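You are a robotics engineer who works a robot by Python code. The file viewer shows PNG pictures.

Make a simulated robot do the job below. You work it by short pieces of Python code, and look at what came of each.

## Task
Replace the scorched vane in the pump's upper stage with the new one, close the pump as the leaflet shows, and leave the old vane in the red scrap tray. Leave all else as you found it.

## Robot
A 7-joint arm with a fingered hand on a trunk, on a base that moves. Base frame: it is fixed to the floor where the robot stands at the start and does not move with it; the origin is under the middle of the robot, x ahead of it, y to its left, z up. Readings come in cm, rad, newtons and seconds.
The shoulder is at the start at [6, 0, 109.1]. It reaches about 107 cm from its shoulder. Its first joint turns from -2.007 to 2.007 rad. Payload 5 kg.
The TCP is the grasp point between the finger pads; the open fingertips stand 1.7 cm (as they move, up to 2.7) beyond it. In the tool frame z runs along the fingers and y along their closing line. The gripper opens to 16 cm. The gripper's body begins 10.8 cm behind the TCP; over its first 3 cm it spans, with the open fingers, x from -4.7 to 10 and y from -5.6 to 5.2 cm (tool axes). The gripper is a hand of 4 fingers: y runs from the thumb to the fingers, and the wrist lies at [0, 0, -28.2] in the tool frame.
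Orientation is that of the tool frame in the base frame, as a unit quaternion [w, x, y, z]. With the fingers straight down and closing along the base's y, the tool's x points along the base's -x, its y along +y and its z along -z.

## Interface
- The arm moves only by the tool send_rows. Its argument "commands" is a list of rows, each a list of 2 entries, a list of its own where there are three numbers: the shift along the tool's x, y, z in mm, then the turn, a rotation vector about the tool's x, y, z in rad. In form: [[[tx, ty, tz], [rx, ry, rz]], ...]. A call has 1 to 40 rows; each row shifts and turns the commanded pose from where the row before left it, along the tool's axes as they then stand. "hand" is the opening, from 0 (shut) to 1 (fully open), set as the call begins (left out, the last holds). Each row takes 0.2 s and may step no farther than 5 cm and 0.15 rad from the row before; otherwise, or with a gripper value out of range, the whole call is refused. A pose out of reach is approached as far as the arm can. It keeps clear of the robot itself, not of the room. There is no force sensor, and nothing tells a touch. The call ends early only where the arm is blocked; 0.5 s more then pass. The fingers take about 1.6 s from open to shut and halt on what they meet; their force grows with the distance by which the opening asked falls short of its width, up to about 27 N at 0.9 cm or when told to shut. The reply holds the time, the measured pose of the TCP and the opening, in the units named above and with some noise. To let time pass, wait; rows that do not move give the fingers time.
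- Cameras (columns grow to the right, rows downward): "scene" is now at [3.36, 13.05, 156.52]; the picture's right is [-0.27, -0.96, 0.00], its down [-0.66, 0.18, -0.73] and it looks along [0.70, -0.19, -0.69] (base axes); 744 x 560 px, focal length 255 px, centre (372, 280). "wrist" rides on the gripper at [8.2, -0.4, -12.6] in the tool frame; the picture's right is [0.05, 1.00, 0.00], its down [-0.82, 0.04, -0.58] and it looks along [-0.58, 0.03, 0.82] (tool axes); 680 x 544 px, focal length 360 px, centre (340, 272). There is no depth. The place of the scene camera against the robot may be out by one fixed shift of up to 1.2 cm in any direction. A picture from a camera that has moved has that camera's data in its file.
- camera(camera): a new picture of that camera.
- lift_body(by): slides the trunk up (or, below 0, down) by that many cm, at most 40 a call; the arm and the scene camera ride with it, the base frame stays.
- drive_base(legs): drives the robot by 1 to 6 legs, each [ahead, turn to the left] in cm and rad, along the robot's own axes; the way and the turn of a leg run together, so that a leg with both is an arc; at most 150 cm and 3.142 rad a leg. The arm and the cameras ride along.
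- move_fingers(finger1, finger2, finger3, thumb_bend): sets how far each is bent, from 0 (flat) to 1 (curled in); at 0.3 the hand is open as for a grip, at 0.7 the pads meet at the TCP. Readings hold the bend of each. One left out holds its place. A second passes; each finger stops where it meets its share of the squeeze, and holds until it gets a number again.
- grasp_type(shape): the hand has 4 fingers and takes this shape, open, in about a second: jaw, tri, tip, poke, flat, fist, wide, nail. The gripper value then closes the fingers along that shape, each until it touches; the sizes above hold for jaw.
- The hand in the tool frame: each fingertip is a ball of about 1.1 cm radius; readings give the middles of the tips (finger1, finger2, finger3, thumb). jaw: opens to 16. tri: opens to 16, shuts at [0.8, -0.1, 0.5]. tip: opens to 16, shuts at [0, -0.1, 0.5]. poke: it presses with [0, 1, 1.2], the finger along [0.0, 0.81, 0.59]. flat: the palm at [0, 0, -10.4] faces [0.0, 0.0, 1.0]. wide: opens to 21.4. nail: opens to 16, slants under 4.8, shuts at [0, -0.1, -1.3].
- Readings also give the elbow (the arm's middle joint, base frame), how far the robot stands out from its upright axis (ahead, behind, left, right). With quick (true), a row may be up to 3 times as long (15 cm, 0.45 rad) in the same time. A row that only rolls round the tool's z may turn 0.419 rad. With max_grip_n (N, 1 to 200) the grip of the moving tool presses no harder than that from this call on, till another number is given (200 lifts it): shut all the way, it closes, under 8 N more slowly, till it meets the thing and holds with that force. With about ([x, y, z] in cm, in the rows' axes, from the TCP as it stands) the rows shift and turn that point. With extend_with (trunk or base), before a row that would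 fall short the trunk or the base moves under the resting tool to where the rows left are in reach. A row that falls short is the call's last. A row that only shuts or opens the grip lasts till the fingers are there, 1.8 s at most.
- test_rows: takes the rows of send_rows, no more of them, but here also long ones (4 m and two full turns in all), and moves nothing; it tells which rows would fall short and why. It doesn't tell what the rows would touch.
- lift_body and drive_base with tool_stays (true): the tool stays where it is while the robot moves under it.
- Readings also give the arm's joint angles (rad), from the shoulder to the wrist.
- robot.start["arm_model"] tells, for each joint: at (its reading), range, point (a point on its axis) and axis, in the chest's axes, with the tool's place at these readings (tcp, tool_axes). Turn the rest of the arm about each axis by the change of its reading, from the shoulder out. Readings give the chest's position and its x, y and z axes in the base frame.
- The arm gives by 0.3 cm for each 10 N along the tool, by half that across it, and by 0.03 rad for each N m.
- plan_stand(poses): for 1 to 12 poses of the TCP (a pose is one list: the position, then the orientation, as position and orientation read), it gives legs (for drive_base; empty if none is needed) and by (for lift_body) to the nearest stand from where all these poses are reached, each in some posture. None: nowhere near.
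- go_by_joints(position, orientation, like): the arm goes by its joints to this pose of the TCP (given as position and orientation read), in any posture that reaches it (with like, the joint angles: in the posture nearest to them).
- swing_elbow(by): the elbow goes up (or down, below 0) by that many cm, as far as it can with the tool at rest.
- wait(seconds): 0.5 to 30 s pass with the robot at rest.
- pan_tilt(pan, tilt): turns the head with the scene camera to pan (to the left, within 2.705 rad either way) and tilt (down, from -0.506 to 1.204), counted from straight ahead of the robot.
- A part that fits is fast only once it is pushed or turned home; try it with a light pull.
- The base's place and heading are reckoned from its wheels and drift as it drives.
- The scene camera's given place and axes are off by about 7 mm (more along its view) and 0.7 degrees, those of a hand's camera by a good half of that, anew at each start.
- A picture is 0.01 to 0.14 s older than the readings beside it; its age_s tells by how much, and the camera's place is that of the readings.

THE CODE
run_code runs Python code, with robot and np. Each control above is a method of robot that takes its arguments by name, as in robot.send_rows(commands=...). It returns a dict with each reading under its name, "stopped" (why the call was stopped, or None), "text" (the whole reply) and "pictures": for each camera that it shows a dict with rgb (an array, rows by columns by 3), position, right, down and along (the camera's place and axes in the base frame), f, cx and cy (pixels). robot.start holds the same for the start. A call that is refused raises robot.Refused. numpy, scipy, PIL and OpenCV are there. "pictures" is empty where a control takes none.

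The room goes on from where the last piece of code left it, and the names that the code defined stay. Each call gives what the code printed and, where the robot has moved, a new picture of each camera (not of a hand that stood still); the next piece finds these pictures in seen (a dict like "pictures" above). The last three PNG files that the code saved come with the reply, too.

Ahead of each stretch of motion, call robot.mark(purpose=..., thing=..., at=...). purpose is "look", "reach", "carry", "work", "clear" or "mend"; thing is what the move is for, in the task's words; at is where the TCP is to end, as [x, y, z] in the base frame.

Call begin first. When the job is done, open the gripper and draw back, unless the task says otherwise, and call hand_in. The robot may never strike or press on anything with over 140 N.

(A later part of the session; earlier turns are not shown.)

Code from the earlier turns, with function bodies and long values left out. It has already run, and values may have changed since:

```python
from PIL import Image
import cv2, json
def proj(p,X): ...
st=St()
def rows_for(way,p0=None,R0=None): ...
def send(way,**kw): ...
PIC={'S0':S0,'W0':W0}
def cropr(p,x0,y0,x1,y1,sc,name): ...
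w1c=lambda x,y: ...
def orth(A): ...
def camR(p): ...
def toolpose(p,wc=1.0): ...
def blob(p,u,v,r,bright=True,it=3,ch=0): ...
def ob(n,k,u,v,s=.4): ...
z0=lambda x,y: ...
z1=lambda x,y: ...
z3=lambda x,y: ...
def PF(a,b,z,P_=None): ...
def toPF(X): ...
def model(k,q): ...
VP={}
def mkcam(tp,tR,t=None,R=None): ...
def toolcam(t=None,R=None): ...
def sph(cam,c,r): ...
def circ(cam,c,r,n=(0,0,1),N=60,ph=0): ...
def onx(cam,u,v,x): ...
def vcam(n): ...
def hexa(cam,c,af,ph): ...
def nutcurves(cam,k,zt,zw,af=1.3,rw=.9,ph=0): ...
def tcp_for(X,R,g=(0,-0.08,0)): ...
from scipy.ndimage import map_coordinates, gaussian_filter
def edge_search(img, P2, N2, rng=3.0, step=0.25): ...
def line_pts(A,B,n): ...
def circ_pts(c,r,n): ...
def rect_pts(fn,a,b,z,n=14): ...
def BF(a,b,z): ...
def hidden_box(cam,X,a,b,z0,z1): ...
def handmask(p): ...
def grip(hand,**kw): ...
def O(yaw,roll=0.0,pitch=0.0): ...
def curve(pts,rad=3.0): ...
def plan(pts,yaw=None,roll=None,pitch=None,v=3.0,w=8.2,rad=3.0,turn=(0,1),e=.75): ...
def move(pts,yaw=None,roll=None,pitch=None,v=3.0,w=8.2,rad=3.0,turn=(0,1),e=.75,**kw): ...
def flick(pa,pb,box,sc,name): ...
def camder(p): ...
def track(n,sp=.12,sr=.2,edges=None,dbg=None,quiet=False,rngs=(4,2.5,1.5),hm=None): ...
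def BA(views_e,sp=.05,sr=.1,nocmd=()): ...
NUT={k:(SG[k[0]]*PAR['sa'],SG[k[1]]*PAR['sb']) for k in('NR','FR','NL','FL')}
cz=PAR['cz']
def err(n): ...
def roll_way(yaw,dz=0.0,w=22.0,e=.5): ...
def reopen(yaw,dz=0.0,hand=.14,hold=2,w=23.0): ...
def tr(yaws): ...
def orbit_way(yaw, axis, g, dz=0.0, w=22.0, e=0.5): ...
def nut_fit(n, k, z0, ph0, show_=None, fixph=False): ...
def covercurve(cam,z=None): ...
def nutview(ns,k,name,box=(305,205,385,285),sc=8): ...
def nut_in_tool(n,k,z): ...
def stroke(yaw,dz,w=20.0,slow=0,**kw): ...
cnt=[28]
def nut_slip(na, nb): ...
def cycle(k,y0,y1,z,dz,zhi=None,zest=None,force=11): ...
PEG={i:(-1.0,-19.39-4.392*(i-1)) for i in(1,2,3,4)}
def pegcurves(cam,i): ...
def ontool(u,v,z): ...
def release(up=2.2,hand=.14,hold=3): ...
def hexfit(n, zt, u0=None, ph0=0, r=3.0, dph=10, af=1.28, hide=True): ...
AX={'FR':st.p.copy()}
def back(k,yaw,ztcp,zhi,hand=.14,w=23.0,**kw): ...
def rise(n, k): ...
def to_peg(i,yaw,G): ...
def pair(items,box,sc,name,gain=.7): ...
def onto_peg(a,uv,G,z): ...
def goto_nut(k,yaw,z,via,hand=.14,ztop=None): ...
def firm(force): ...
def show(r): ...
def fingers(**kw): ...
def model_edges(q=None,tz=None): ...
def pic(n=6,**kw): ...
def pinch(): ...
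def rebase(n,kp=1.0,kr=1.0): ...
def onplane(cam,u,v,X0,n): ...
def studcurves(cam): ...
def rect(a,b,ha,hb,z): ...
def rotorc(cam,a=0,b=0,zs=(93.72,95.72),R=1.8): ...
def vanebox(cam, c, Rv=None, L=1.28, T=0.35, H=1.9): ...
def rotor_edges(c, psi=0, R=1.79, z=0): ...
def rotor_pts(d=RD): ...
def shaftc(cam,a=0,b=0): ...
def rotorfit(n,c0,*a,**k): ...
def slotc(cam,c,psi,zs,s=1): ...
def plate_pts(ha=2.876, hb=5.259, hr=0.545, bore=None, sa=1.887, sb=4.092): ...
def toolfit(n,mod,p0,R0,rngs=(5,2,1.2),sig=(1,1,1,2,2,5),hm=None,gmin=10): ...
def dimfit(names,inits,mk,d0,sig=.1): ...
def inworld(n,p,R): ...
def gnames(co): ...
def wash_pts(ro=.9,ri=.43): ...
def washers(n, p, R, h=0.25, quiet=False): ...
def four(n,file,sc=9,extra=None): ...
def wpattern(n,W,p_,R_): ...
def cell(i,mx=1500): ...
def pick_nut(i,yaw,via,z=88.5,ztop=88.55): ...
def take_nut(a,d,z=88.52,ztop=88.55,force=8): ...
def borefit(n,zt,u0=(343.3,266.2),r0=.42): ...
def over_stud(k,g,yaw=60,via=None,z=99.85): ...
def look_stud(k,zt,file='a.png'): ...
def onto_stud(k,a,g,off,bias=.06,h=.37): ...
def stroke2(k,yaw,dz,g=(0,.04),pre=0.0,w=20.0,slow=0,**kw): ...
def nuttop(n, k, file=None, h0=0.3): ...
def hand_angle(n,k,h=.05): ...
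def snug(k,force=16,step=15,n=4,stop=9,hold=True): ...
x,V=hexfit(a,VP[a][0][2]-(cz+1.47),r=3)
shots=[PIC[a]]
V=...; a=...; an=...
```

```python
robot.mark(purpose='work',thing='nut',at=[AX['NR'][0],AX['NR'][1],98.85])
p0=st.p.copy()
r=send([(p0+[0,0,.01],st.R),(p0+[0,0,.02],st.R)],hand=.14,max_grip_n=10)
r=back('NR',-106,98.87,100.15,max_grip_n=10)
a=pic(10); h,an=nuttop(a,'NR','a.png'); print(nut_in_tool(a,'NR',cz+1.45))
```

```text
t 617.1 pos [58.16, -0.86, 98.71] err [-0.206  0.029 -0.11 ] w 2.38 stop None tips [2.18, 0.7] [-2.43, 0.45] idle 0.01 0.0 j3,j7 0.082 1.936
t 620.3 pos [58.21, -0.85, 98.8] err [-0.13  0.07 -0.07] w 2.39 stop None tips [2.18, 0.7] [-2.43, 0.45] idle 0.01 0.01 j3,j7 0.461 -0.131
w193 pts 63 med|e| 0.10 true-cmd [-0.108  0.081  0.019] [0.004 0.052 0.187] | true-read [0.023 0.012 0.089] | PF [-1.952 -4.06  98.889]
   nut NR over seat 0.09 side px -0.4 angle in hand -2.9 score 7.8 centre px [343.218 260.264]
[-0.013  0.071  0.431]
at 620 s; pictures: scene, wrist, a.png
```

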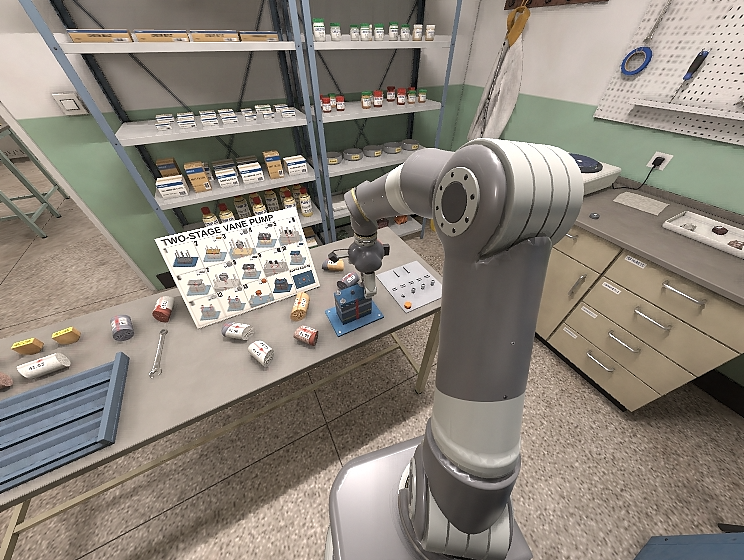

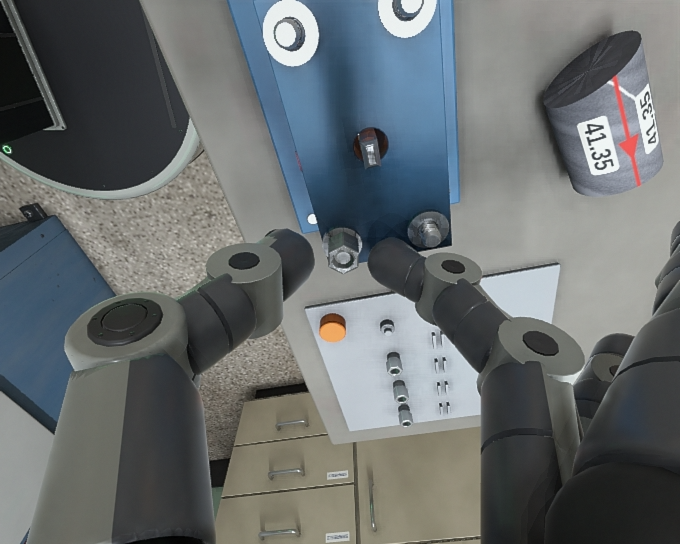

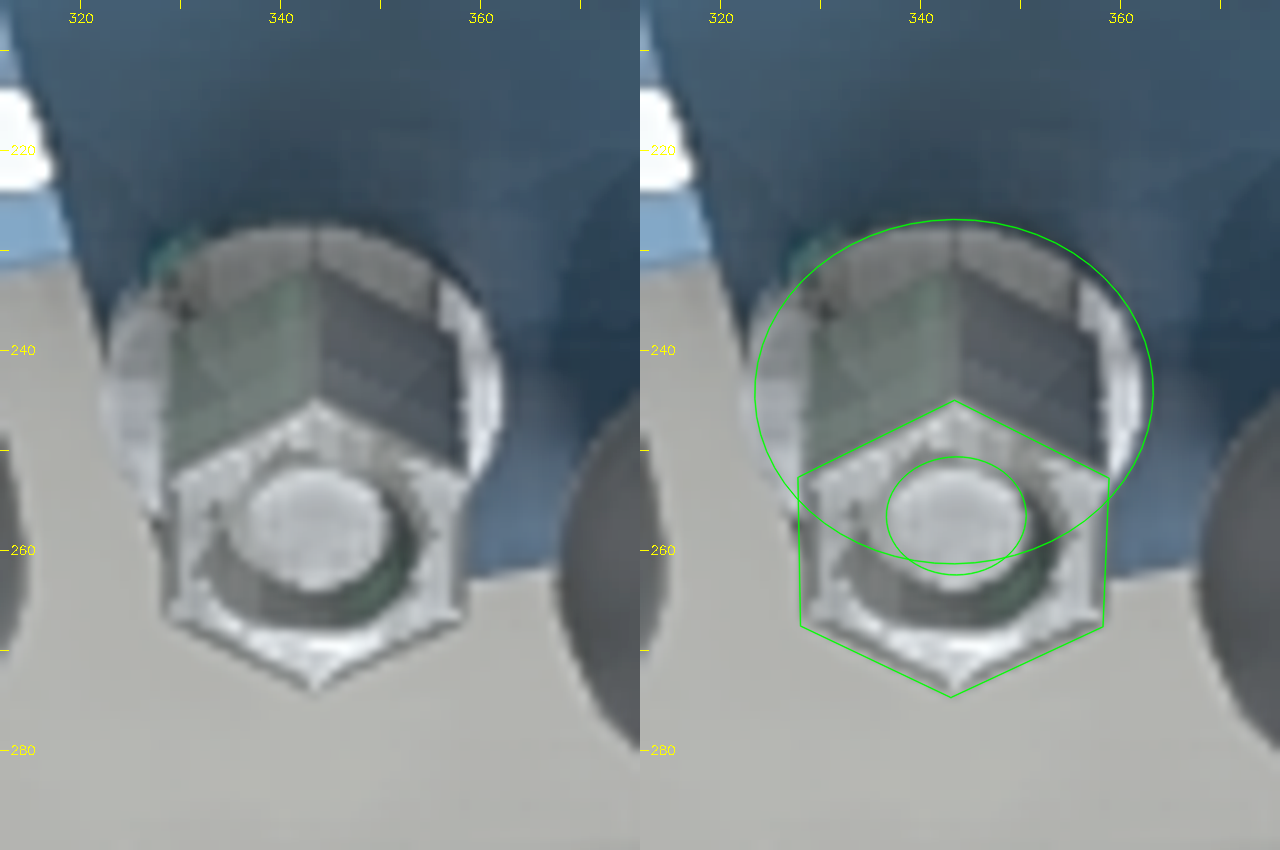

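```python
for n in VP:
    if n not in PIC: continue
    w=toPF(VP[n][0]); 
    for k in NUT:
        if np.hypot(*(w[:2]-NUT[k]))<.8 and w[2]<102:
            t=PIC[n]['tips']; xa=VP[n][1].apply([1,0,0]); 
            yaw=np.degrees((VP[n][1]*O(0).inv()).as_rotvec()[2])
            print(n,k,np.round(w,2),'yaw %.0f'%yaw,'gap %.2f'%(t[1][1]-t[3][1]))
```

```text
w11 NR [ -1.91  -4.22 100.83] yaw 120 gap 4.55
w12 NR [-1.77 -4.09 98.69] yaw 120 gap 4.55
w13 NR [-1.8  -4.11 98.69] yaw 120 gap 2.80
w14 NR [-1.84 -4.14 98.63] yaw 150 gap 2.67
w15 NR [-1.82 -4.03 98.71] yaw -120 gap 2.74
w16 NR [-1.82 -4.04 98.7 ] yaw 120 gap 4.56
w18 NR [-2.03 -4.11 98.72] yaw -90 gap 3.02
w19 NR [-1.8  -4.18 98.79] yaw 60 gap 3.14
w20 NR [-1.75 -4.16 99.17] yaw 60 gap 2.87
w21 NR [-1.9  -4.1  98.73] yaw 0 gap 4.49
w22 NR [-1.91 -4.24 98.63] yaw 0 gap 3.23
w23 NR [-1.96 -4.33 98.86] yaw 0 gap 2.97
w24 NR [-1.92 -4.14 99.32] yaw 0 gap 2.12
w25 NR [-1.97 -4.14 98.68] yaw 60 gap 4.52
w26 NR [-2.   -4.14 98.6 ] yaw 60 gap 2.54
w27 NR [-1.95 -4.04 98.78] yaw -0 gap 2.54
w28 NR [-1.96 -4.04 98.96] yaw -0 gap 2.54
w29 NR [-1.88 -4.16 98.69] yaw 120 gap 4.54
w30 NR [-1.93 -4.16 98.65] yaw 120 gap 2.41
w31 NR [-2.   -4.12 98.82] yaw 60 gap 2.51
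w32 NR [-1.9  -4.2  98.71] yaw 120 gap 4.52
w33 NR [-2.   -4.15 98.72] yaw 120 gap 2.49
w34 NR [-2.   -4.18 98.95] yaw 60 gap 2.49
w35 NR [ -1.97  -4.19 100.28] yaw 60 gap 2.49
w39 FR [  1.7   -4.09 100.27] yaw 120 gap 4.53
w40 FR [ 1.86 -4.11 98.63] yaw 120 gap 4.53
w41 FR [ 2.   -4.05 98.66] yaw 60 gap 2.29
w42 FR [ 1.96 -4.11 98.67] yaw 120 gap 4.67
w43 FR [ 1.9  -4.17 98.69] yaw 120 gap 3.04
w44 FR [ 1.84 -4.05 98.92] yaw 60 gap 2.97
w45 FR [ 2.03 -4.14 98.56] yaw 120 gap 4.66
w46 FR [ 2.07 -4.13 98.7 ] yaw 60 gap 2.38
w47 FR [ 2.06 -4.18 98.6 ] yaw 120 gap 4.53
w48 FR [ 1.94 -4.26 98.77] yaw 60 gap 2.55
w49 FR [ 2.13 -4.16 98.71] yaw 120 gap 4.53
w50 FR [ 2.05 -4.17 98.7 ] yaw 120 gap 3.23
w51 FR [ 2.01 -4.14 99.26] yaw 60 gap 3.28
w52 FR [ 2.06 -4.14 98.75] yaw 60 gap 4.41
w53 FR [ 2.07 -4.12 98.74] yaw 60 gap 2.86
w54 FR [ 2.07 -4.11 99.31] yaw 60 gap 2.86
w58 NL [ -1.72   4.   100.27] yaw 120 gap 4.58
w59 NL [-1.83  4.11 98.72] yaw 120 gap 4.58
w60 NL [-1.9   4.02 98.91] yaw 60 gap 2.46
w61 NL [-1.86  4.09 98.69] yaw 120 gap 4.46
w62 NL [-1.84  4.15 98.73] yaw 120 gap 4.51
w63 NL [-1.93  4.09 98.82] yaw 60 gap 2.43
w64 NL [-1.88  4.11 98.75] yaw 120 gap 4.59
w65 NL [-1.75  4.   98.85] yaw 60 gap 2.44
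w66 NL [-1.88  4.08 98.83] yaw 120 gap 4.57
w67 NL [-1.77  3.99 98.91] yaw 60 gap 3.23
w68 NL [-1.86  4.05 98.92] yaw 60 gap 2.95
w69 NL [-1.89  4.13 99.51] yaw 60 gap 3.08
w73 FL [  2.05   4.13 100.33] yaw 120 gap 4.42
w74 FL [ 1.82  4.14 98.68] yaw 120 gap 4.42
w75 FL [ 1.84  4.   98.61] yaw 120 gap 4.46
w76 FL [ 1.94  4.02 98.7 ] yaw 119 gap 4.75
w77 FL [ 1.84  4.07 98.75] yaw 120 gap 4.62
w78 FL [ 1.86  4.13 98.75] yaw 119 gap 4.51
w79 FL [ 2.04  3.96 98.94] yaw 59 gap 3.12
w80 FL [ 1.98  3.98 98.99] yaw 59 gap 3.14
w81 FL [ 1.96  3.98 99.08] yaw 59 gap 3.05
w82 FL [ 1.94  4.13 98.73] yaw 120 gap 4.50
w83 FL [ 2.04  3.92 98.97] yaw 59 gap 3.20
w84 FL [ 1.95  3.98 99.01] yaw 59 gap 3.08
w85 FL [ 1.94  4.01 99.35] yaw 59 gap 3.09
w86 FL [ 1.89  4.09 98.87] yaw 119 gap 4.59
w87 FL [ 1.84  3.82 98.93] yaw -1 gap 3.13
w88 FL [ 1.84  3.9  98.96] yaw -1 gap 3.04
w89 FL [ 1.9   4.11 99.47] yaw -1 gap 3.08
w162 NR [-1.91 -4.23 99.89] yaw 60 gap 3.07
w163 NR [-1.84 -4.03 98.8 ] yaw 60 gap 3.07
w164 NR [-2.08 -3.74 98.71] yaw 120 gap 3.04
w165 NR [-1.79 -4.19 98.67] yaw 120 gap 4.30
w166 NR [-1.89 -4.12 98.73] yaw 57 gap 4.62
w167 NR [-1.86 -4.14 98.82] yaw 57 gap 3.60
w168 NR [-1.86 -3.95 98.98] yaw 120 gap 3.37
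w169 NR [-1.89 -4.1  98.87] yaw 53 gap 4.61
w170 NR [-1.7  -3.99 98.82] yaw 120 gap 3.19
w171 NR [-1.89 -4.2  98.86] yaw 60 gap 4.55
w172 NR [-1.67 -4.02 98.85] yaw 120 gap 3.13
w173 NR [-1.97 -4.13 98.92] yaw 60 gap 4.63
w174 NR [-2.05 -4.   98.67] yaw -120 gap 3.14
w175 NR [-1.98 -4.04 98.65] yaw -120 gap 3.00
w177 NR [-2.33 -4.22 98.64] yaw -159 gap 4.79
w178 NR [-1.69 -3.94 98.71] yaw -143 gap 4.47
w179 NR [-1.78 -3.99 98.62] yaw -143 gap 4.27
w180 NR [-1.66 -4.17 98.67] yaw -143 gap 3.89
w181 NR [-2.3  -4.44 98.64] yaw -158 gap 3.99
w182 NR [-1.57 -4.18 98.81] yaw -143 gap 4.37
w183 NR [-1.57 -4.18 98.82] yaw -143 gap 4.37
w184 NR [-1.9  -4.01 98.77] yaw -142 gap 4.37
w185 NR [-1.91 -4.01 98.74] yaw -142 gap 2.91
w186 NR [-1.88 -4.02 98.73] yaw -157 gap 2.91
w187 NR [-1.88 -4.04 98.73] yaw -172 gap 2.91
w188 NR [-1.89 -4.08 98.74] yaw 173 gap 3.08
w189 NR [-1.88 -4.1  98.75] yaw 158 gap 3.08
w190 NR [-1.88 -4.1  98.75] yaw 158 gap 3.08
w191 NR [-1.87 -4.11 98.73] yaw 143 gap 3.08
w192 NR [-1.92 -4.11 98.73] yaw 129 gap 2.54
w193 NR [-1.95 -4.06 98.89] yaw -106 gap 4.61
at 620 s; pictures: none, as the robot has not moved
```

```python
names=['w12','w40','w59','w74','w193']
pair([(PIC[n],[]) for n in names],(320,215,366,285),8,'a.png')
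for n,k in zip(names,['NR','FR','NL','FL','NR']): nuttop(n,k)
```

```text
nut NR over seat 0.04 side px 0.0 angle in hand -1.0 score 8.4 centre px [344.435 263.247]
   nut FR over seat 0.03 side px 2.7 angle in hand 0.1 score 9.0 centre px [344.069 262.51 ]
   nut NL over seat 0.02 side px 0.7 angle in hand -9.5 score 7.7 centre px [344.097 261.534]
   nut FL over seat 0.01 side px 0.6 angle in hand -3.4 score 8.7 centre px [341.841 259.955]
   nut NR over seat 0.09 side px -0.4 angle in hand -2.9 score 7.8 centre px [343.218 260.264]
at 620 s; pictures: a.png
```

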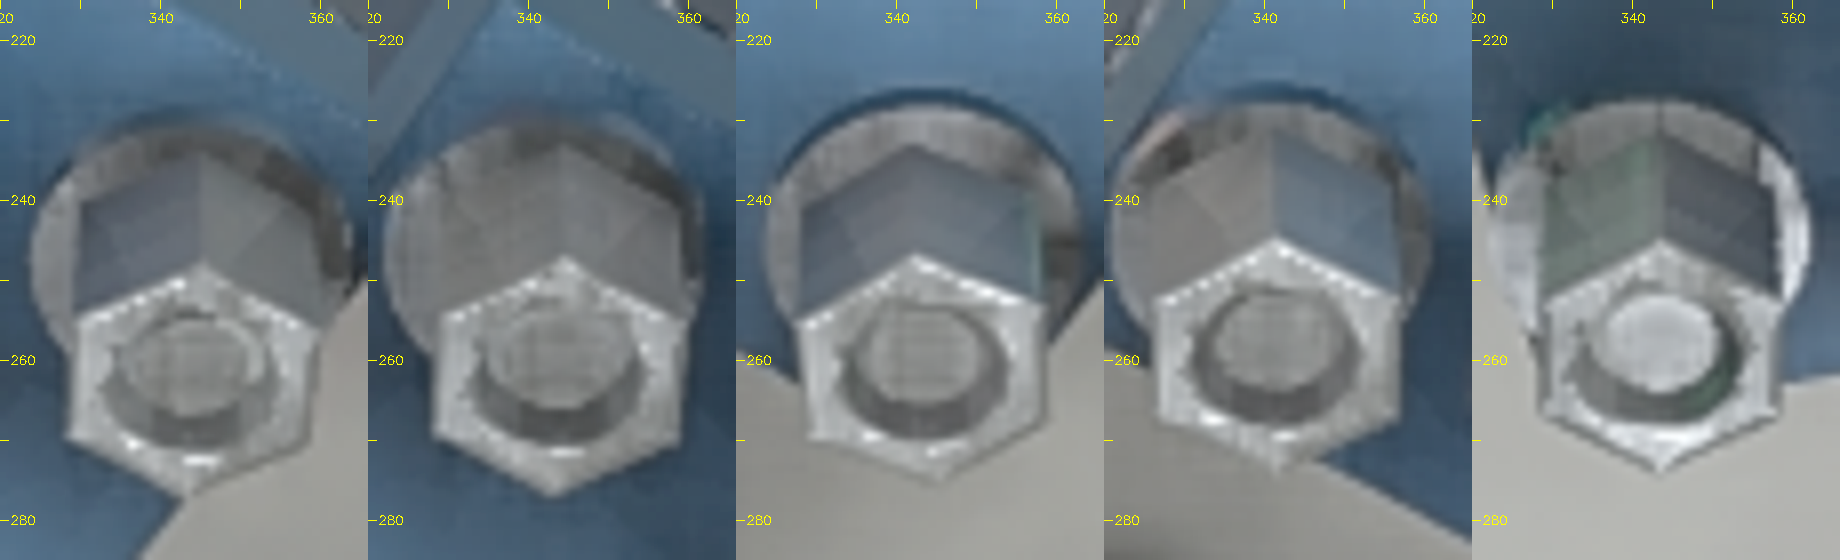

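```python
def relh(n,k,show=False):
    # height of the nut's top over the stud's top, from the far rims of the stud's end and of the bore
    import io,contextlib
    with contextlib.redirect_stdout(io.StringIO()): h,an=nuttop(n,k)
    cam=vcam(n); u=proj(cam,PF(*NUT[k],cz+1.45+h))
    with contextlib.redirect_stdout(io.StringIO()): x,V=hexfit(n,VP[n][0][2]-(cz+1.45+h),u0=u,r=3,dph=30)
    u=V[:6].mean(0)
    g=PIC[n]['rgb'].astype(float).mean(2)
    ys=np.arange(-2,13,.1); prof=np.mean([map_coordinates(g,[u[1]+ys-.5+(-dx*dx/18),u[0]+dx+0*ys-.5],order=3) for dx in(-3,-2,-1,0,1,2,3)],0)
    d=np.gradient(prof); i=np.argmin(d[:90]); j=i+np.argmax(d[i:])
    return h,ys[i],ys[j],ys[j]-ys[i]
for n,k in [('w12','NR'),('w40','FR'),('w59','NL'),('w74','FL'),('w165','NR'),('w166','NR'),('w169','NR'),('w171','NR'),('w173','NR'),('w184','NR'),('w193','NR')]:
    print(n,k,np.round(relh(n,k),2))
pair([(PIC[n],[]) for n in ['w166','w169','w171','w173','w184','w193']],(322,220,364,285),7,'a.png')
```

```text
w12 NR [0.04 3.8  8.8  5.  ]
w40 FR [0.03 3.8  8.7  4.9 ]
w59 NL [0.02 3.9  8.9  5.  ]
w74 FL [0.01 3.9  9.   5.1 ]
w165 NR [0.48 6.9  8.6  1.7 ]
w166 NR [0.42 6.9  8.9  2.  ]
w169 NR [0.34 6.9  8.6  1.7 ]
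w171 NR [ 0.27 -2.    8.6  10.6 ]
w173 NR [0.15 2.2  8.7  6.5 ]
w184 NR [0.02 3.8  8.   4.2 ]
w193 NR [0.09 4.1  8.6  4.5 ]
at 620 s; pictures: a.png
```

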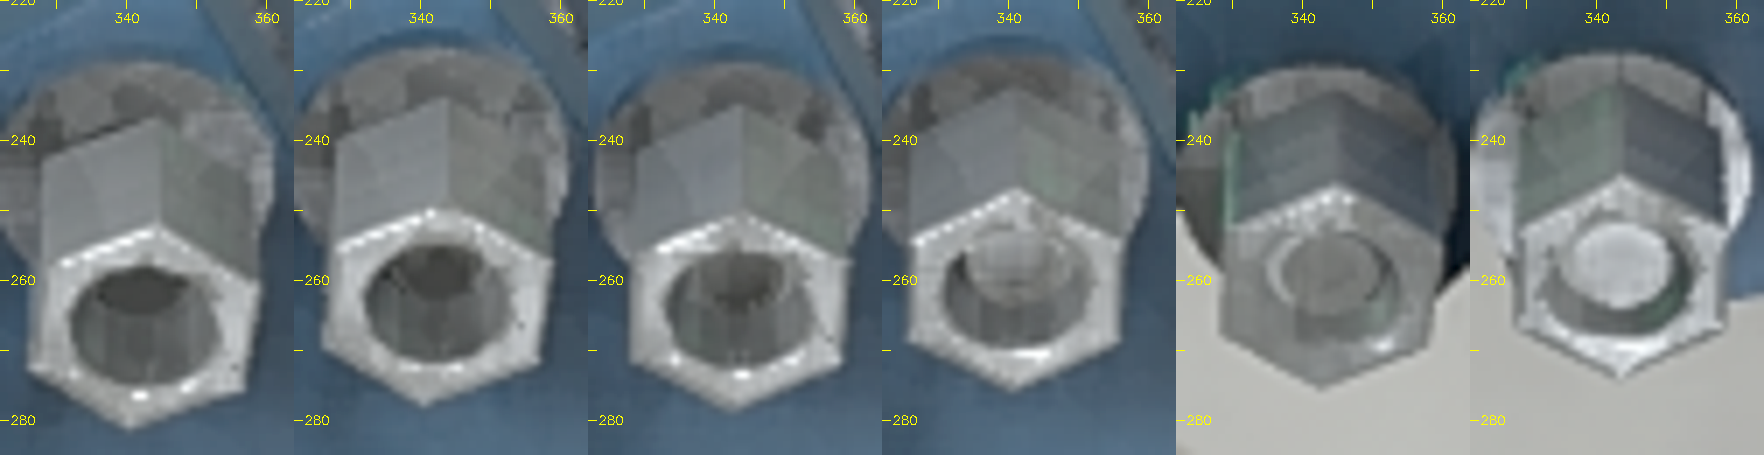

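```python
def finish(k,n=5,step=25,an0=0,pre=.0,lim=-245):
    shots=[]; lagsum=0; prev=an0
    for i in range(n):
        if st.yaw-step<lim: break
        r=stroke2(k,st.yaw-step,0,w=12,pre=pre if i==0 else 0)
        a=pic(8,quiet=True); an,V=hand_angle(a,k); shots.append(PIC[a]); g=nut_in_tool(a,k,cz+1.45)
        dl=(prev-an+20)%60-20; lagsum+=dl; prev=an
        t=st.last['fingertips']; gap=t[1][1]-t[3][1]
        print('  yaw',st.yaw,'angle %.1f'%an,'lag step %.1f sum %.1f'%(dl,lagsum),'in tool',g,'gap %.2f'%gap)
        if lagsum>17 or abs(g[0])>.3 or gap<2.7: break
    pair([(p_,[]) for p_ in shots[-5:]],(320,222,368,285),7,'a.png'); return a,lagsum
r=move([st.p+[0,0,-.08]])
r=pinch()
a,lag=finish('NR',an0=-2.9)
```

```text
t 620.9 pos [58.12, -0.88, 98.75] err [-0.22  0.04 -0.04] w 2.39 stop None tips [2.18, 0.7] [-2.43, 0.45] idle 0.01 0.01 j3,j7 0.461 -0.127
  fingers t 622.2 bend [0.0, 0.67, 0.0, 0.7] tips [1.71, 0.6] [-1.52, 0.47]
t 623.2 pos [57.87, -0.87, 98.75] err [-0.451  0.031 -0.04 ] w 12.98 stop None tips [1.89, 0.56] [-1.45, 0.38] idle 0.0 0.0 j3,j7 0.379 0.276
  yaw -131 angle 31.6 lag step 25.5 sum 25.5 in tool [0.147 0.227 0.328] gap 3.34
at 623 s; pictures: scene, wrist, a.png
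```

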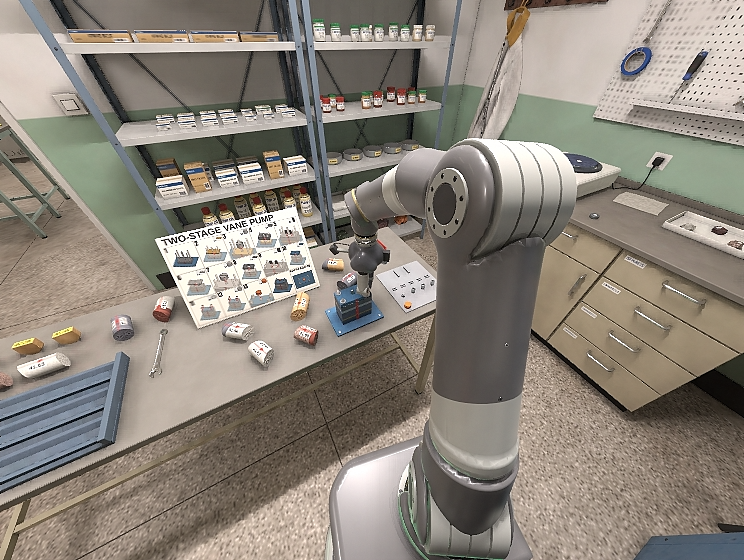

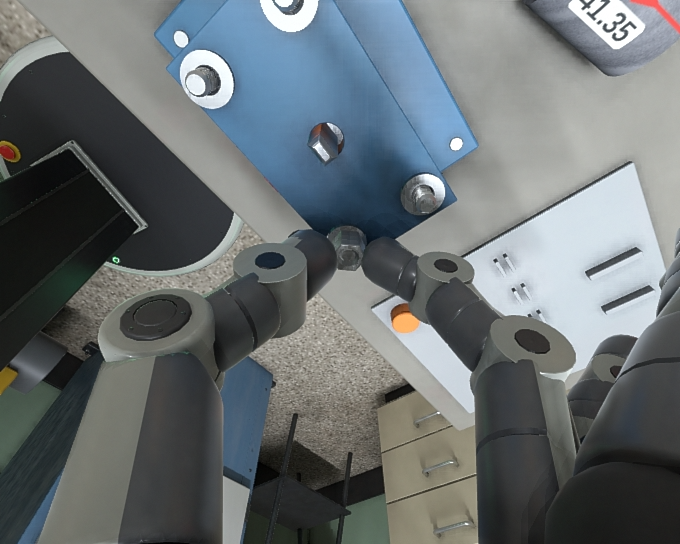

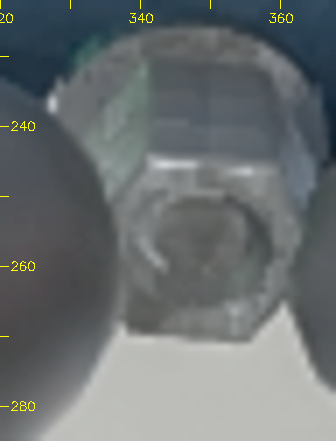

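```python
r=stroke2('NR',-163,0,w=12)
a=pic(8); an,V=hand_angle(a,'NR'); g=nut_in_tool(a,'NR',cz+1.45); print(an,g)
pair([(PIC[a],[]),(PIC[a],[V])],(320,222,368,285),7,'b.png')
```

```text
t 624.3 pos [57.95, -0.56, 98.73] err [-0.371  0.325 -0.06 ] w 12.93 stop None tips [1.74, 0.62] [-1.45, 0.38] idle 0.0 0.0 j3,j7 0.278 0.794
w195 pts 36 med|e| 0.21 true-cmd [-0.244  0.206 -0.011] [0.371 0.058 0.404] | true-read [ 0.127 -0.119  0.049] | PF [-2.071 -3.871 98.779]
-1.669761775057516 [0.108 0.268 0.319]
at 624 s; pictures: scene, wrist, b.png
```

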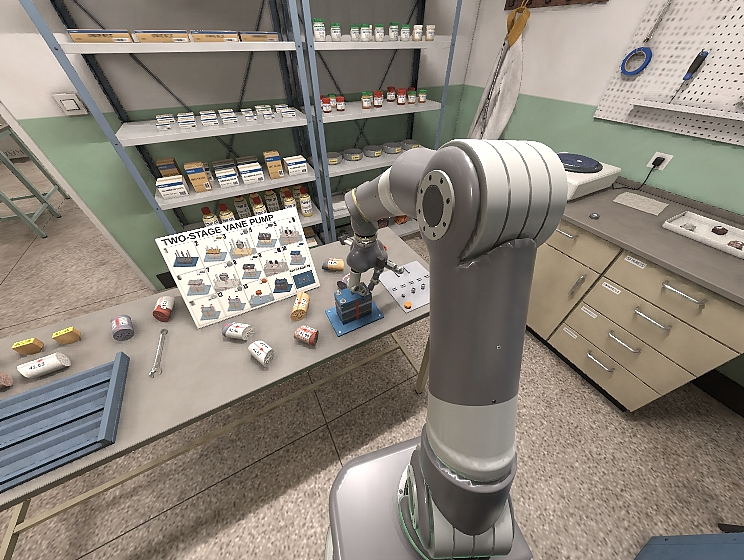

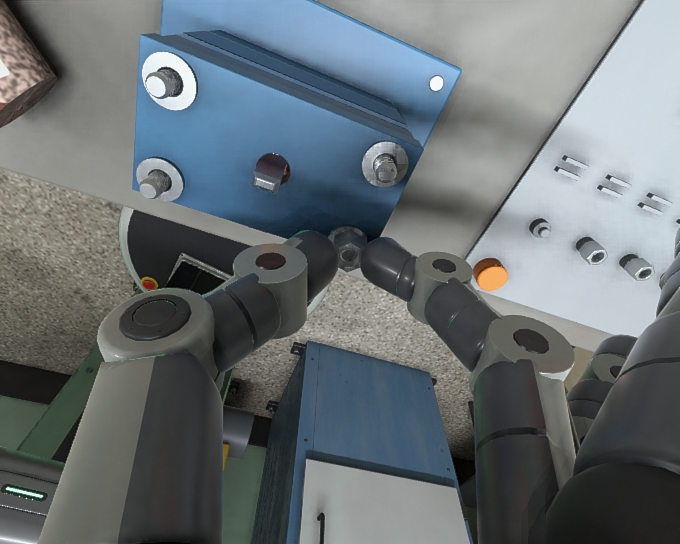

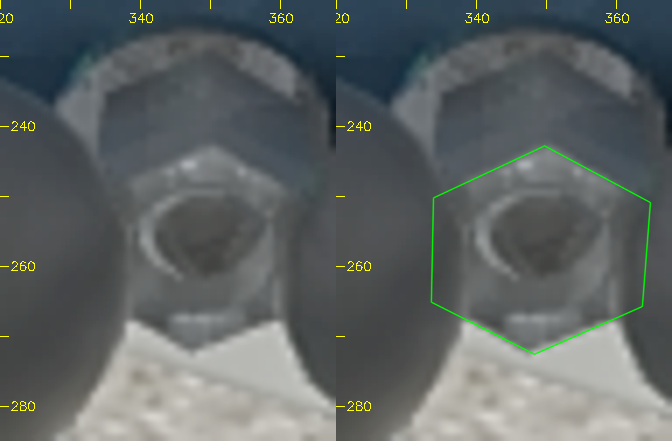

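```python
a,lag=snug('NR',force=16,step=15,n=3,stop=14)
print(st.last['fingertips'])
```

```text
t 625.2 pos [57.99, -0.61, 98.7] err [-0.331  0.275 -0.09 ] w 0.96 stop None tips [1.7, 0.55] [-1.45, 0.38] idle 0.13 0.15 j3,j7 0.278 0.794
  fingers t 626.2 bend [0.07, 0.67, 0.14, 0.69] tips [1.7, 0.55] [-1.45, 0.38]
  start: nut at -164.3 in tool [0.09  0.211 0.288]
t 627.2 pos [58.02, -0.55, 98.83] err [-0.311  0.331  0.04 ] w 12.13 stop None tips [1.64, 0.58] [-1.45, 0.38] idle 0.06 0.14 j3,j7 0.229 1.04
  yaw -178 nut lags hand by 27.0 in tool [0.115 0.194 0.311]
[[3.01, 11.78, -0.87], [-0.01, 1.64, 0.58], [-3.02, 10.88, -0.21], [0.01, -1.45, 0.38]]
at 627 s; pictures: scene, wrist, a.png
```

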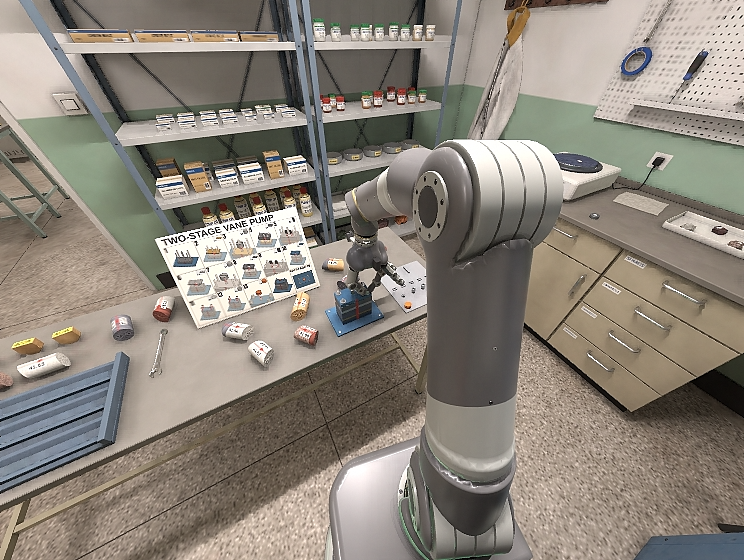

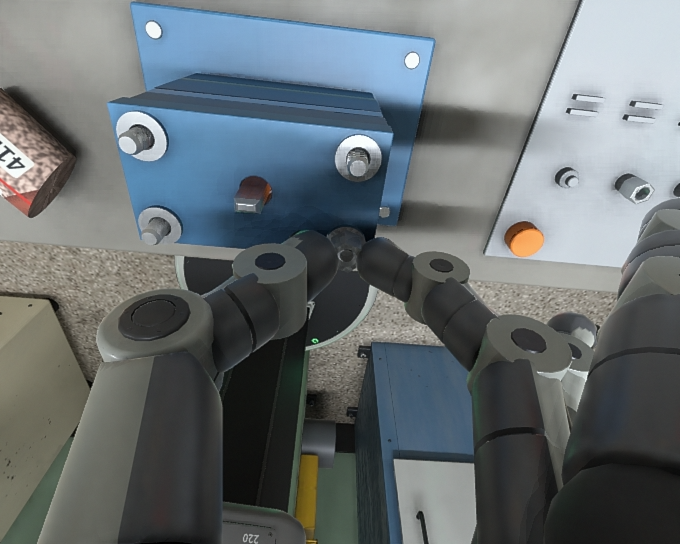

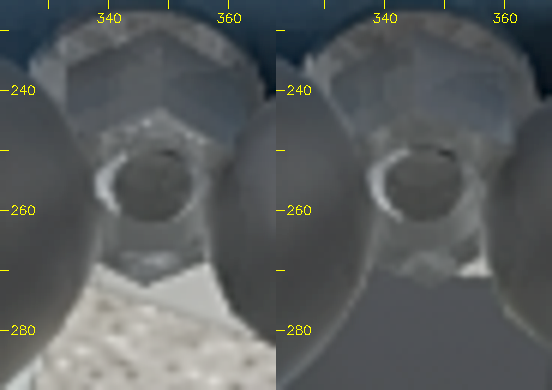

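```python
def bright(n,box=(322,222,370,282),sc=10):
    im=PIC[n]['rgb'][box[1]:box[3],box[0]:box[2]].astype(float); lo,hi=np.percentile(im,[2,93])
    im=np.clip((im-lo)/(hi-lo),0,1)*255
    return cv2.resize(im.astype(np.uint8),None,fx=sc,fy=sc,interpolation=cv2.INTER_CUBIC)
import cv2
a2=pic(24)
Image.fromarray(np.hstack([bright(n) for n in ['w195','w196',a2]])).save('a.png')
print(cnt)
```

```text
w198 pts 81 med|e| 0.33 true-cmd [-0.19   0.181 -0.02 ] [ 0.387 -0.189  0.527] | true-read [ 0.121 -0.15  -0.06 ] | PF [-2.012 -3.905 98.77 ]
[198]
at 627 s; pictures: a.png
```

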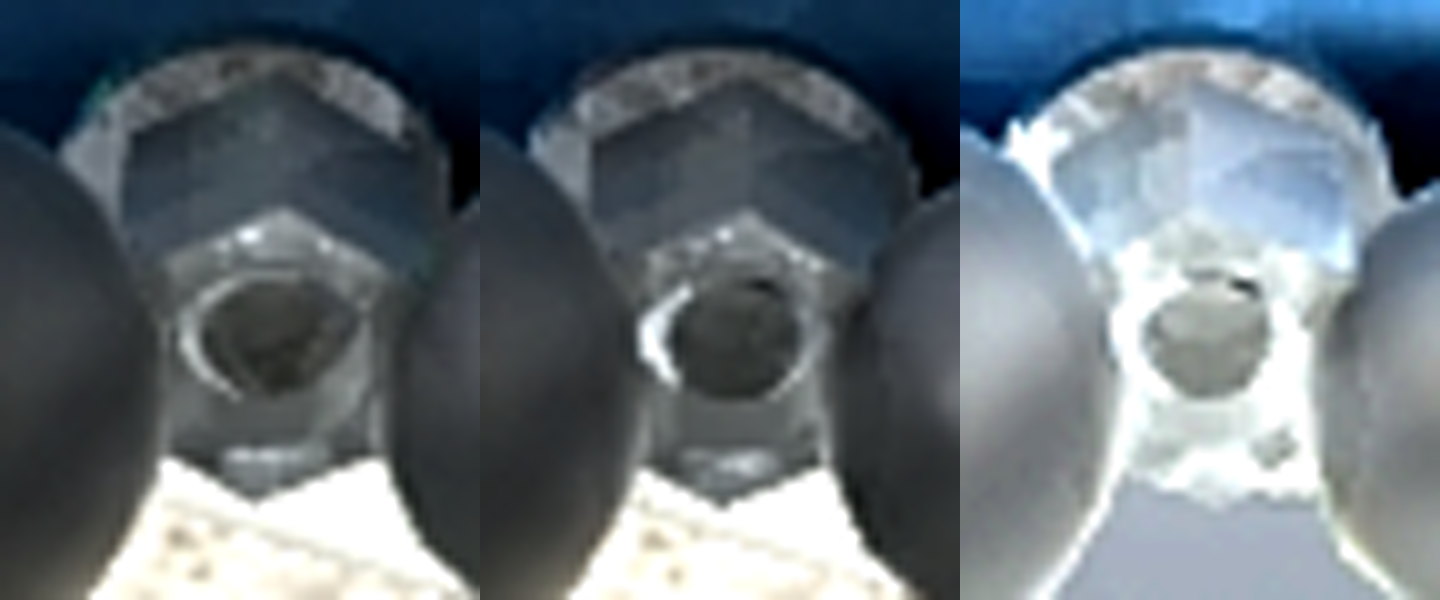

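```python
r=stroke2('NR',st.yaw-15,0,w=8.4)
a3=pic(24)
Image.fromarray(np.hstack([bright(n) for n in ['w196',a2,a3]])).save('a.png'); print(hand_angle(a3,'NR')[0])
```

```text
t 628.0 pos [58.02, -0.51, 98.86] err [-0.321  0.37   0.07 ] w 12.14 stop None tips [1.64, 0.58] [-1.45, 0.38] idle 0.06 0.14 j3,j7 0.18 1.293
w199 pts 81 med|e| 0.25 true-cmd [-0.217  0.194  0.005] [ 0.173 -0.054  0.522] | true-read [ 0.104 -0.176 -0.065] | PF [-2.026 -3.888 98.795]
-12.332953794135243
at 628 s; pictures: scene, wrist, a.png
```

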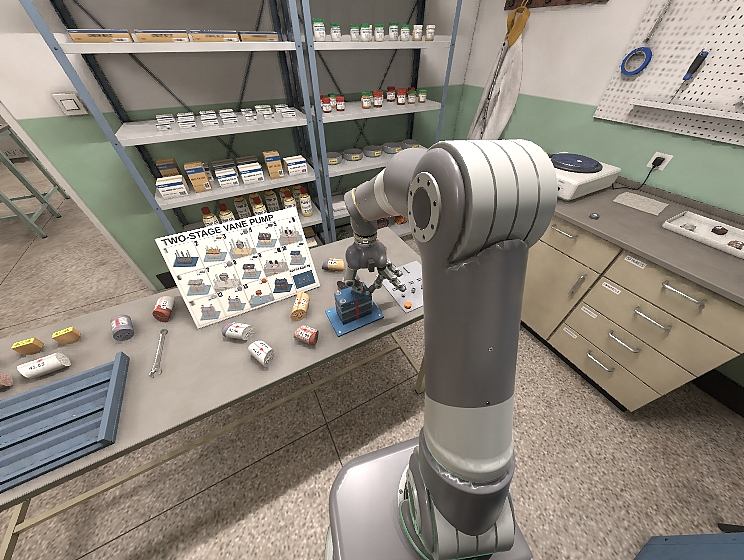

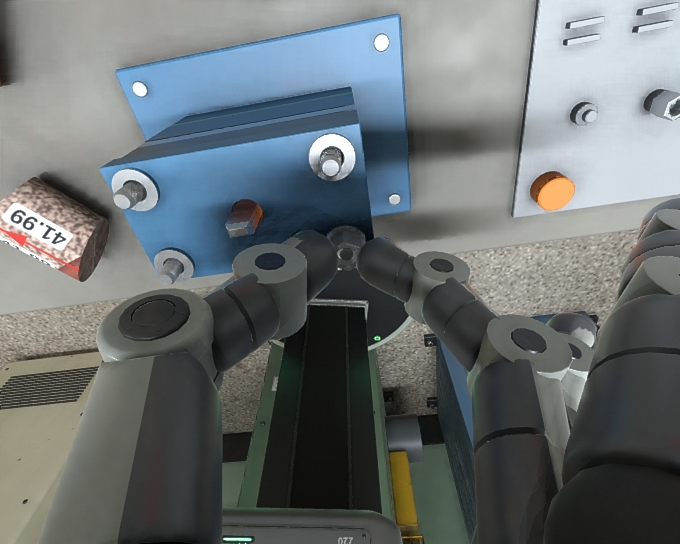

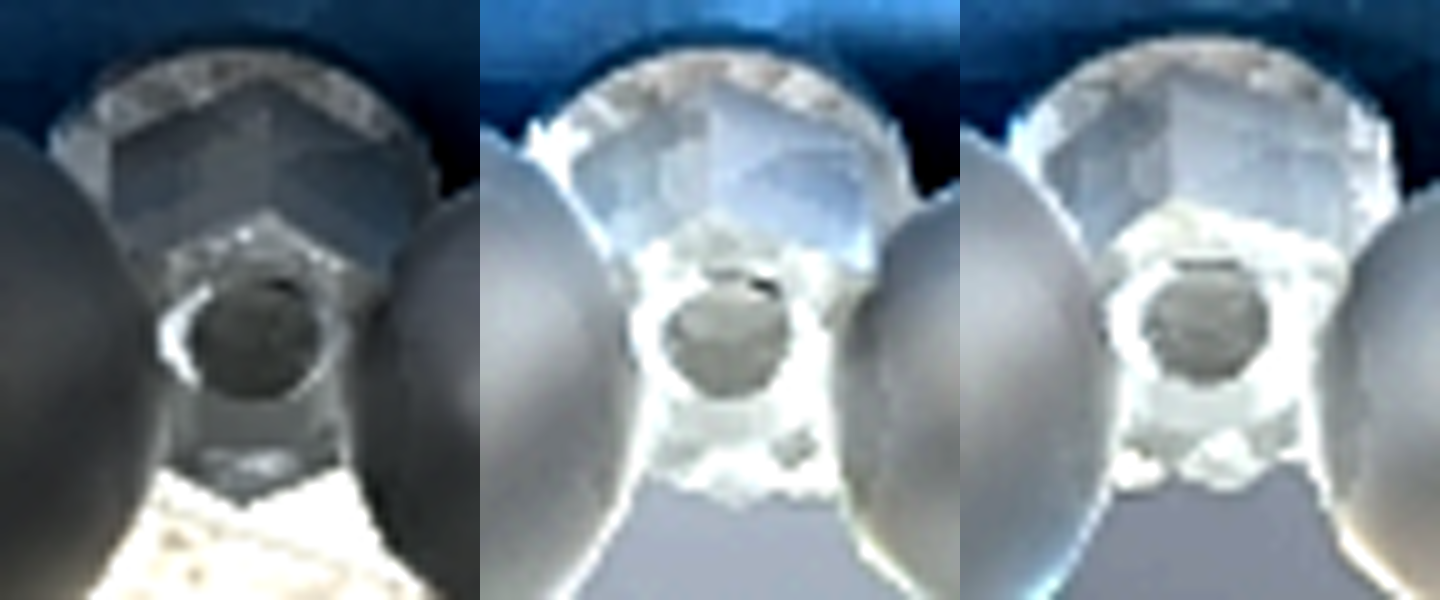

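```python
r=stroke2('NR',st.yaw-15,0,w=8.4)
a4=pic(24)
Image.fromarray(np.hstack([bright(n) for n in [a2,a3,a4]])).save('a.png'); print(hand_angle(a4,'NR')[0])
```

```text
t 628.7 pos [57.79, -0.55, 98.77] err [-0.561  0.331 -0.02 ] w 12.13 stop None tips [1.6, 0.56] [-1.45, 0.38] idle 0.06 0.14 j3,j7 0.133 1.531
w200 pts 77 med|e| 0.29 true-cmd [-0.425  0.29   0.027] [0.396 0.143 0.642] | true-read [ 0.137 -0.041  0.047] | PF [-2.199 -3.753 98.817]
30.464443072179815
at 629 s; pictures: scene, wrist, a.png
```

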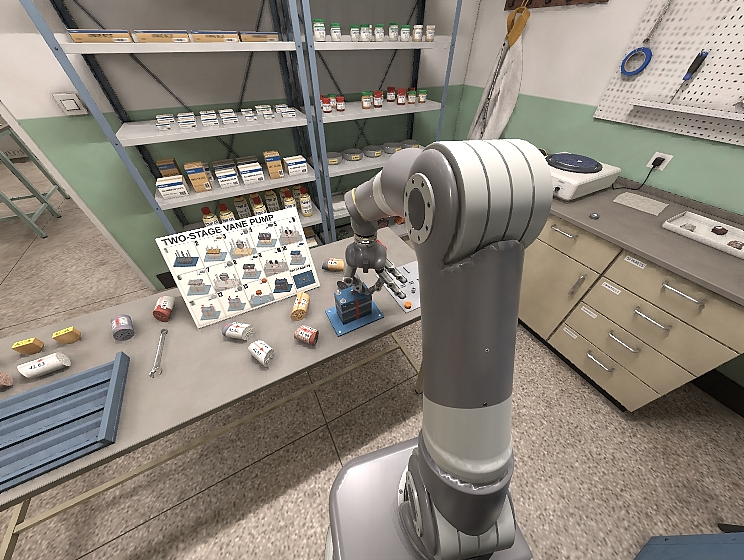

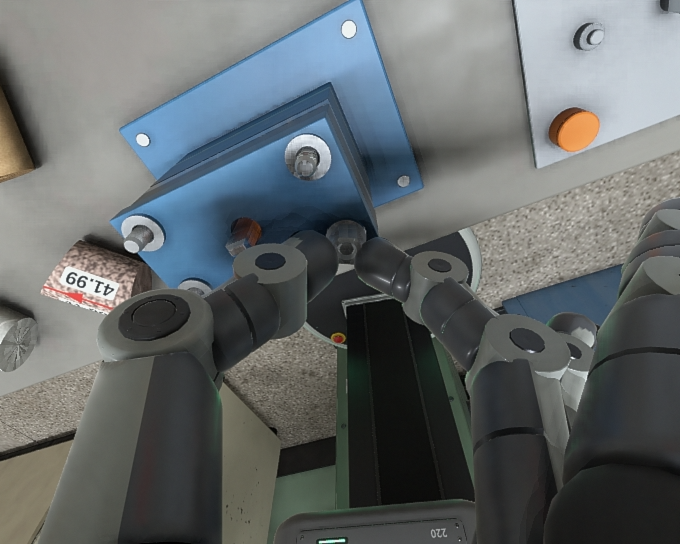

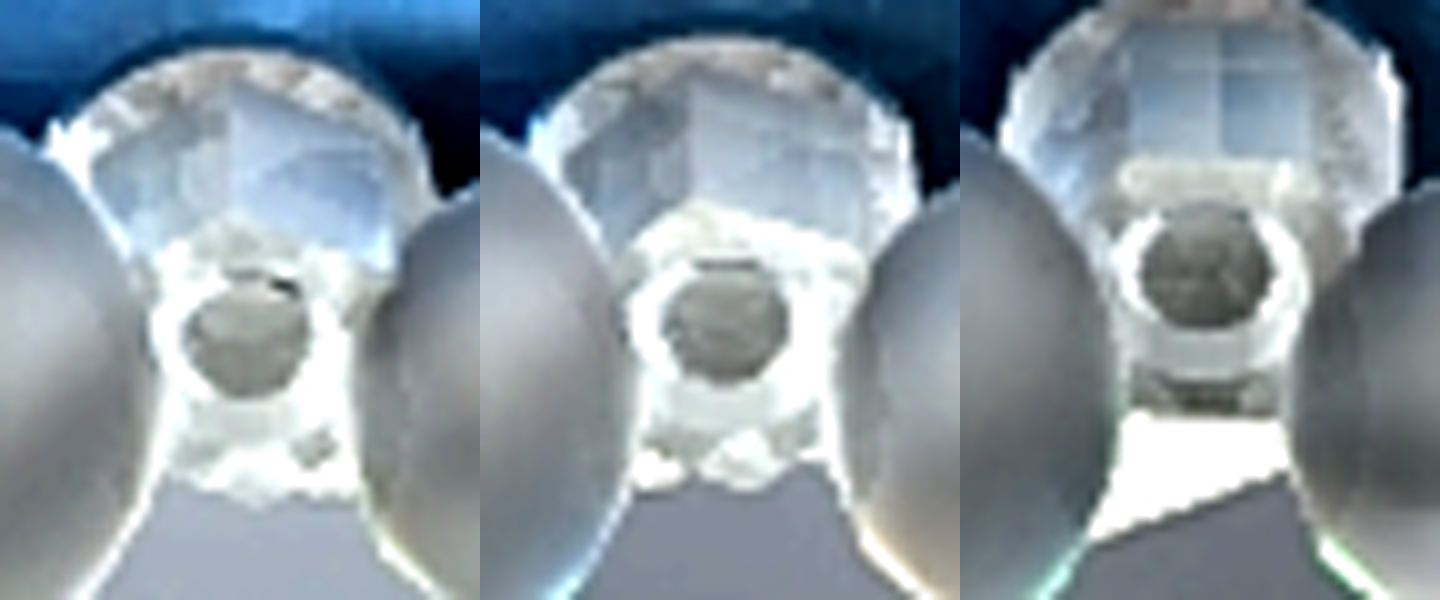

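```python
def next_nut(i,yaw,via,ztop=88.55,hold=2,turn=(0.12,.9)):
    t=PF(*PEG[i],88.65)
    robot.mark(purpose='clear',thing='nut',at=(st.p+[0,0,3]).tolist())
    way,ang=plan([st.p+[0,0,4.5]]+via+[np.r_[t[:2],96],np.r_[t[:2],90.7]],yaw=yaw,roll=0,turn=turn,v=3.0,rad=3.5,e=.85)
    way=[(st.p.copy()+[0,0,.01*j],st.R) for j in range(hold)]+way
    print('rows',len(way))
    robot.mark(purpose='reach',thing='nut',at=t.tolist())
    r=send(way[:40],hand=.14,max_grip_n=10)
    if len(way)>40 and not r['stopped']: r=send(way[40:])
    st.yaw,st.roll,st.pitch=ang
    a=pic(8); zt=VP[a][0][2]-ztop; x,V=hexfit(a,zt,u0=proj(vcam(a),PF(*PEG[i],ztop)),r=4,dph=30)
    d=st.R.apply([x[0],x[1]-.07,0]); print('   shift',d)
    u=V[:6].mean(0); pair([(PIC[a],[]),(PIC[a],[V])],(int(u[0])-35,int(u[1])-45,int(u[0])+35,int(u[1])+35),9,'a.png')
    return a,x,V,d
way,ang=plan([st.p+[0,0,4.5],PF(-1.5,-14,103.5),np.r_[PF(*PEG[4],0)[:2],96],PF(*PEG[4],90.7)],yaw=-120,roll=0,turn=(.12,.9),v=3.0,rad=3.5,e=.85)
for p_,R_ in way: print(np.round(toPF(p_),1),round(np.degrees((R_*O(-180).inv()).as_rotvec()[2])-180),end=' | ')
print(robot.test_rows(commands=rows_for(way))['text'])
```

```text
[-1.8 -4.1 99.4] -208 | [ -1.8  -4.2 100.5] -208 | [ -1.8  -4.7 102. ] -204 | [ -1.8  -6.2 103.1] -198 | [ -1.7  -8.5 103.4] -192 | [ -1.6 -11.1 103.4] -186 | [ -1.5 -13.8 103.2] -179 | [ -1.4 -16.6 102.4] -172 | [ -1.4 -19.4 101.3] -165 | [ -1.3 -22.1 100.2] -158 | [ -1.2 -24.8  99.1] -151 | [ -1.1 -27.3  98.1] -144 | [ -1.1 -29.7  97.1] -138 | [ -1.  -31.5  95.7] -132 | [ -1.  -32.4  94. ] -126 | [ -1.  -32.6  92.4] -121 | [ -1.  -32.6  91.3] -120 | [ -1.  -32.6  90.7] -120 | every row is in reach
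fingertips at the last pose, as now bent (base frame): [[77.3, -29.1, 91.5], [66.7, -28.8, 90.1], [74.6, -34.5, 90.7], [63.8, -27.9, 90.2]]
at 629 s; pictures: scene, wrist
```

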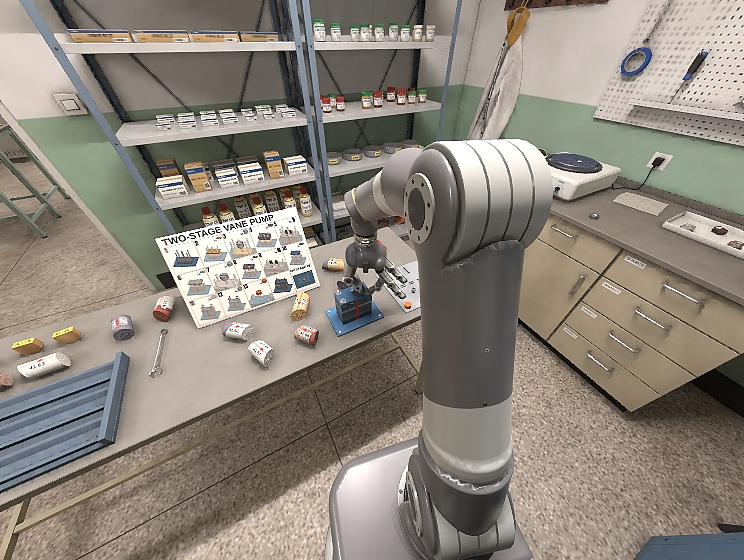

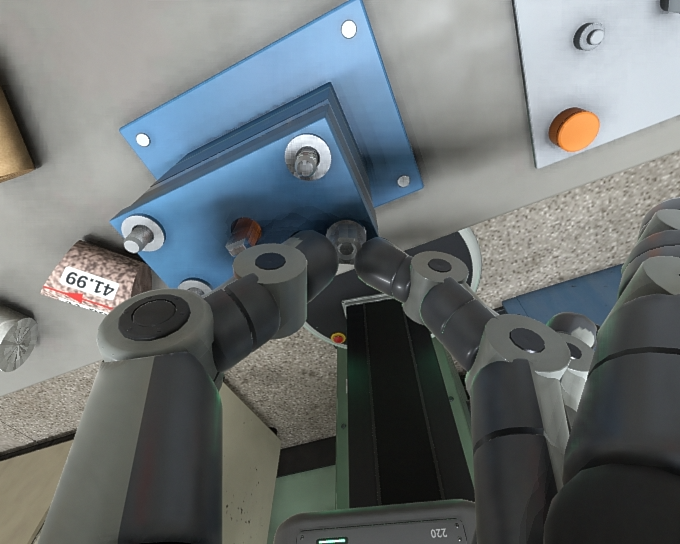

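```python
a,x,V,d=next_nut(4,-120,[PF(-1.5,-14,103.5)])
```

```text
rows 20
t 633.8 pos [65.23, -28.28, 90.54] err [ 0.067  0.226 -0.16 ] w 2.27 stop None tips [2.04, 0.57] [-2.44, 0.36] idle 0.01 0.02 j3,j7 0.305 -0.347
w201 pts 25 med|e| 0.09 true-cmd [ 0.062  0.196 -0.083] [ 0.398  0.074 -0.043] | true-read [-0.005 -0.03   0.077] | PF [ -0.899 -32.388  90.617]
   hex w201 tool xy [-0.348  0.047] angle 1.8 score 7.0
   shift [-0.129 -0.324  0.   ]
at 634 s; pictures: scene, wrist, a.png
```

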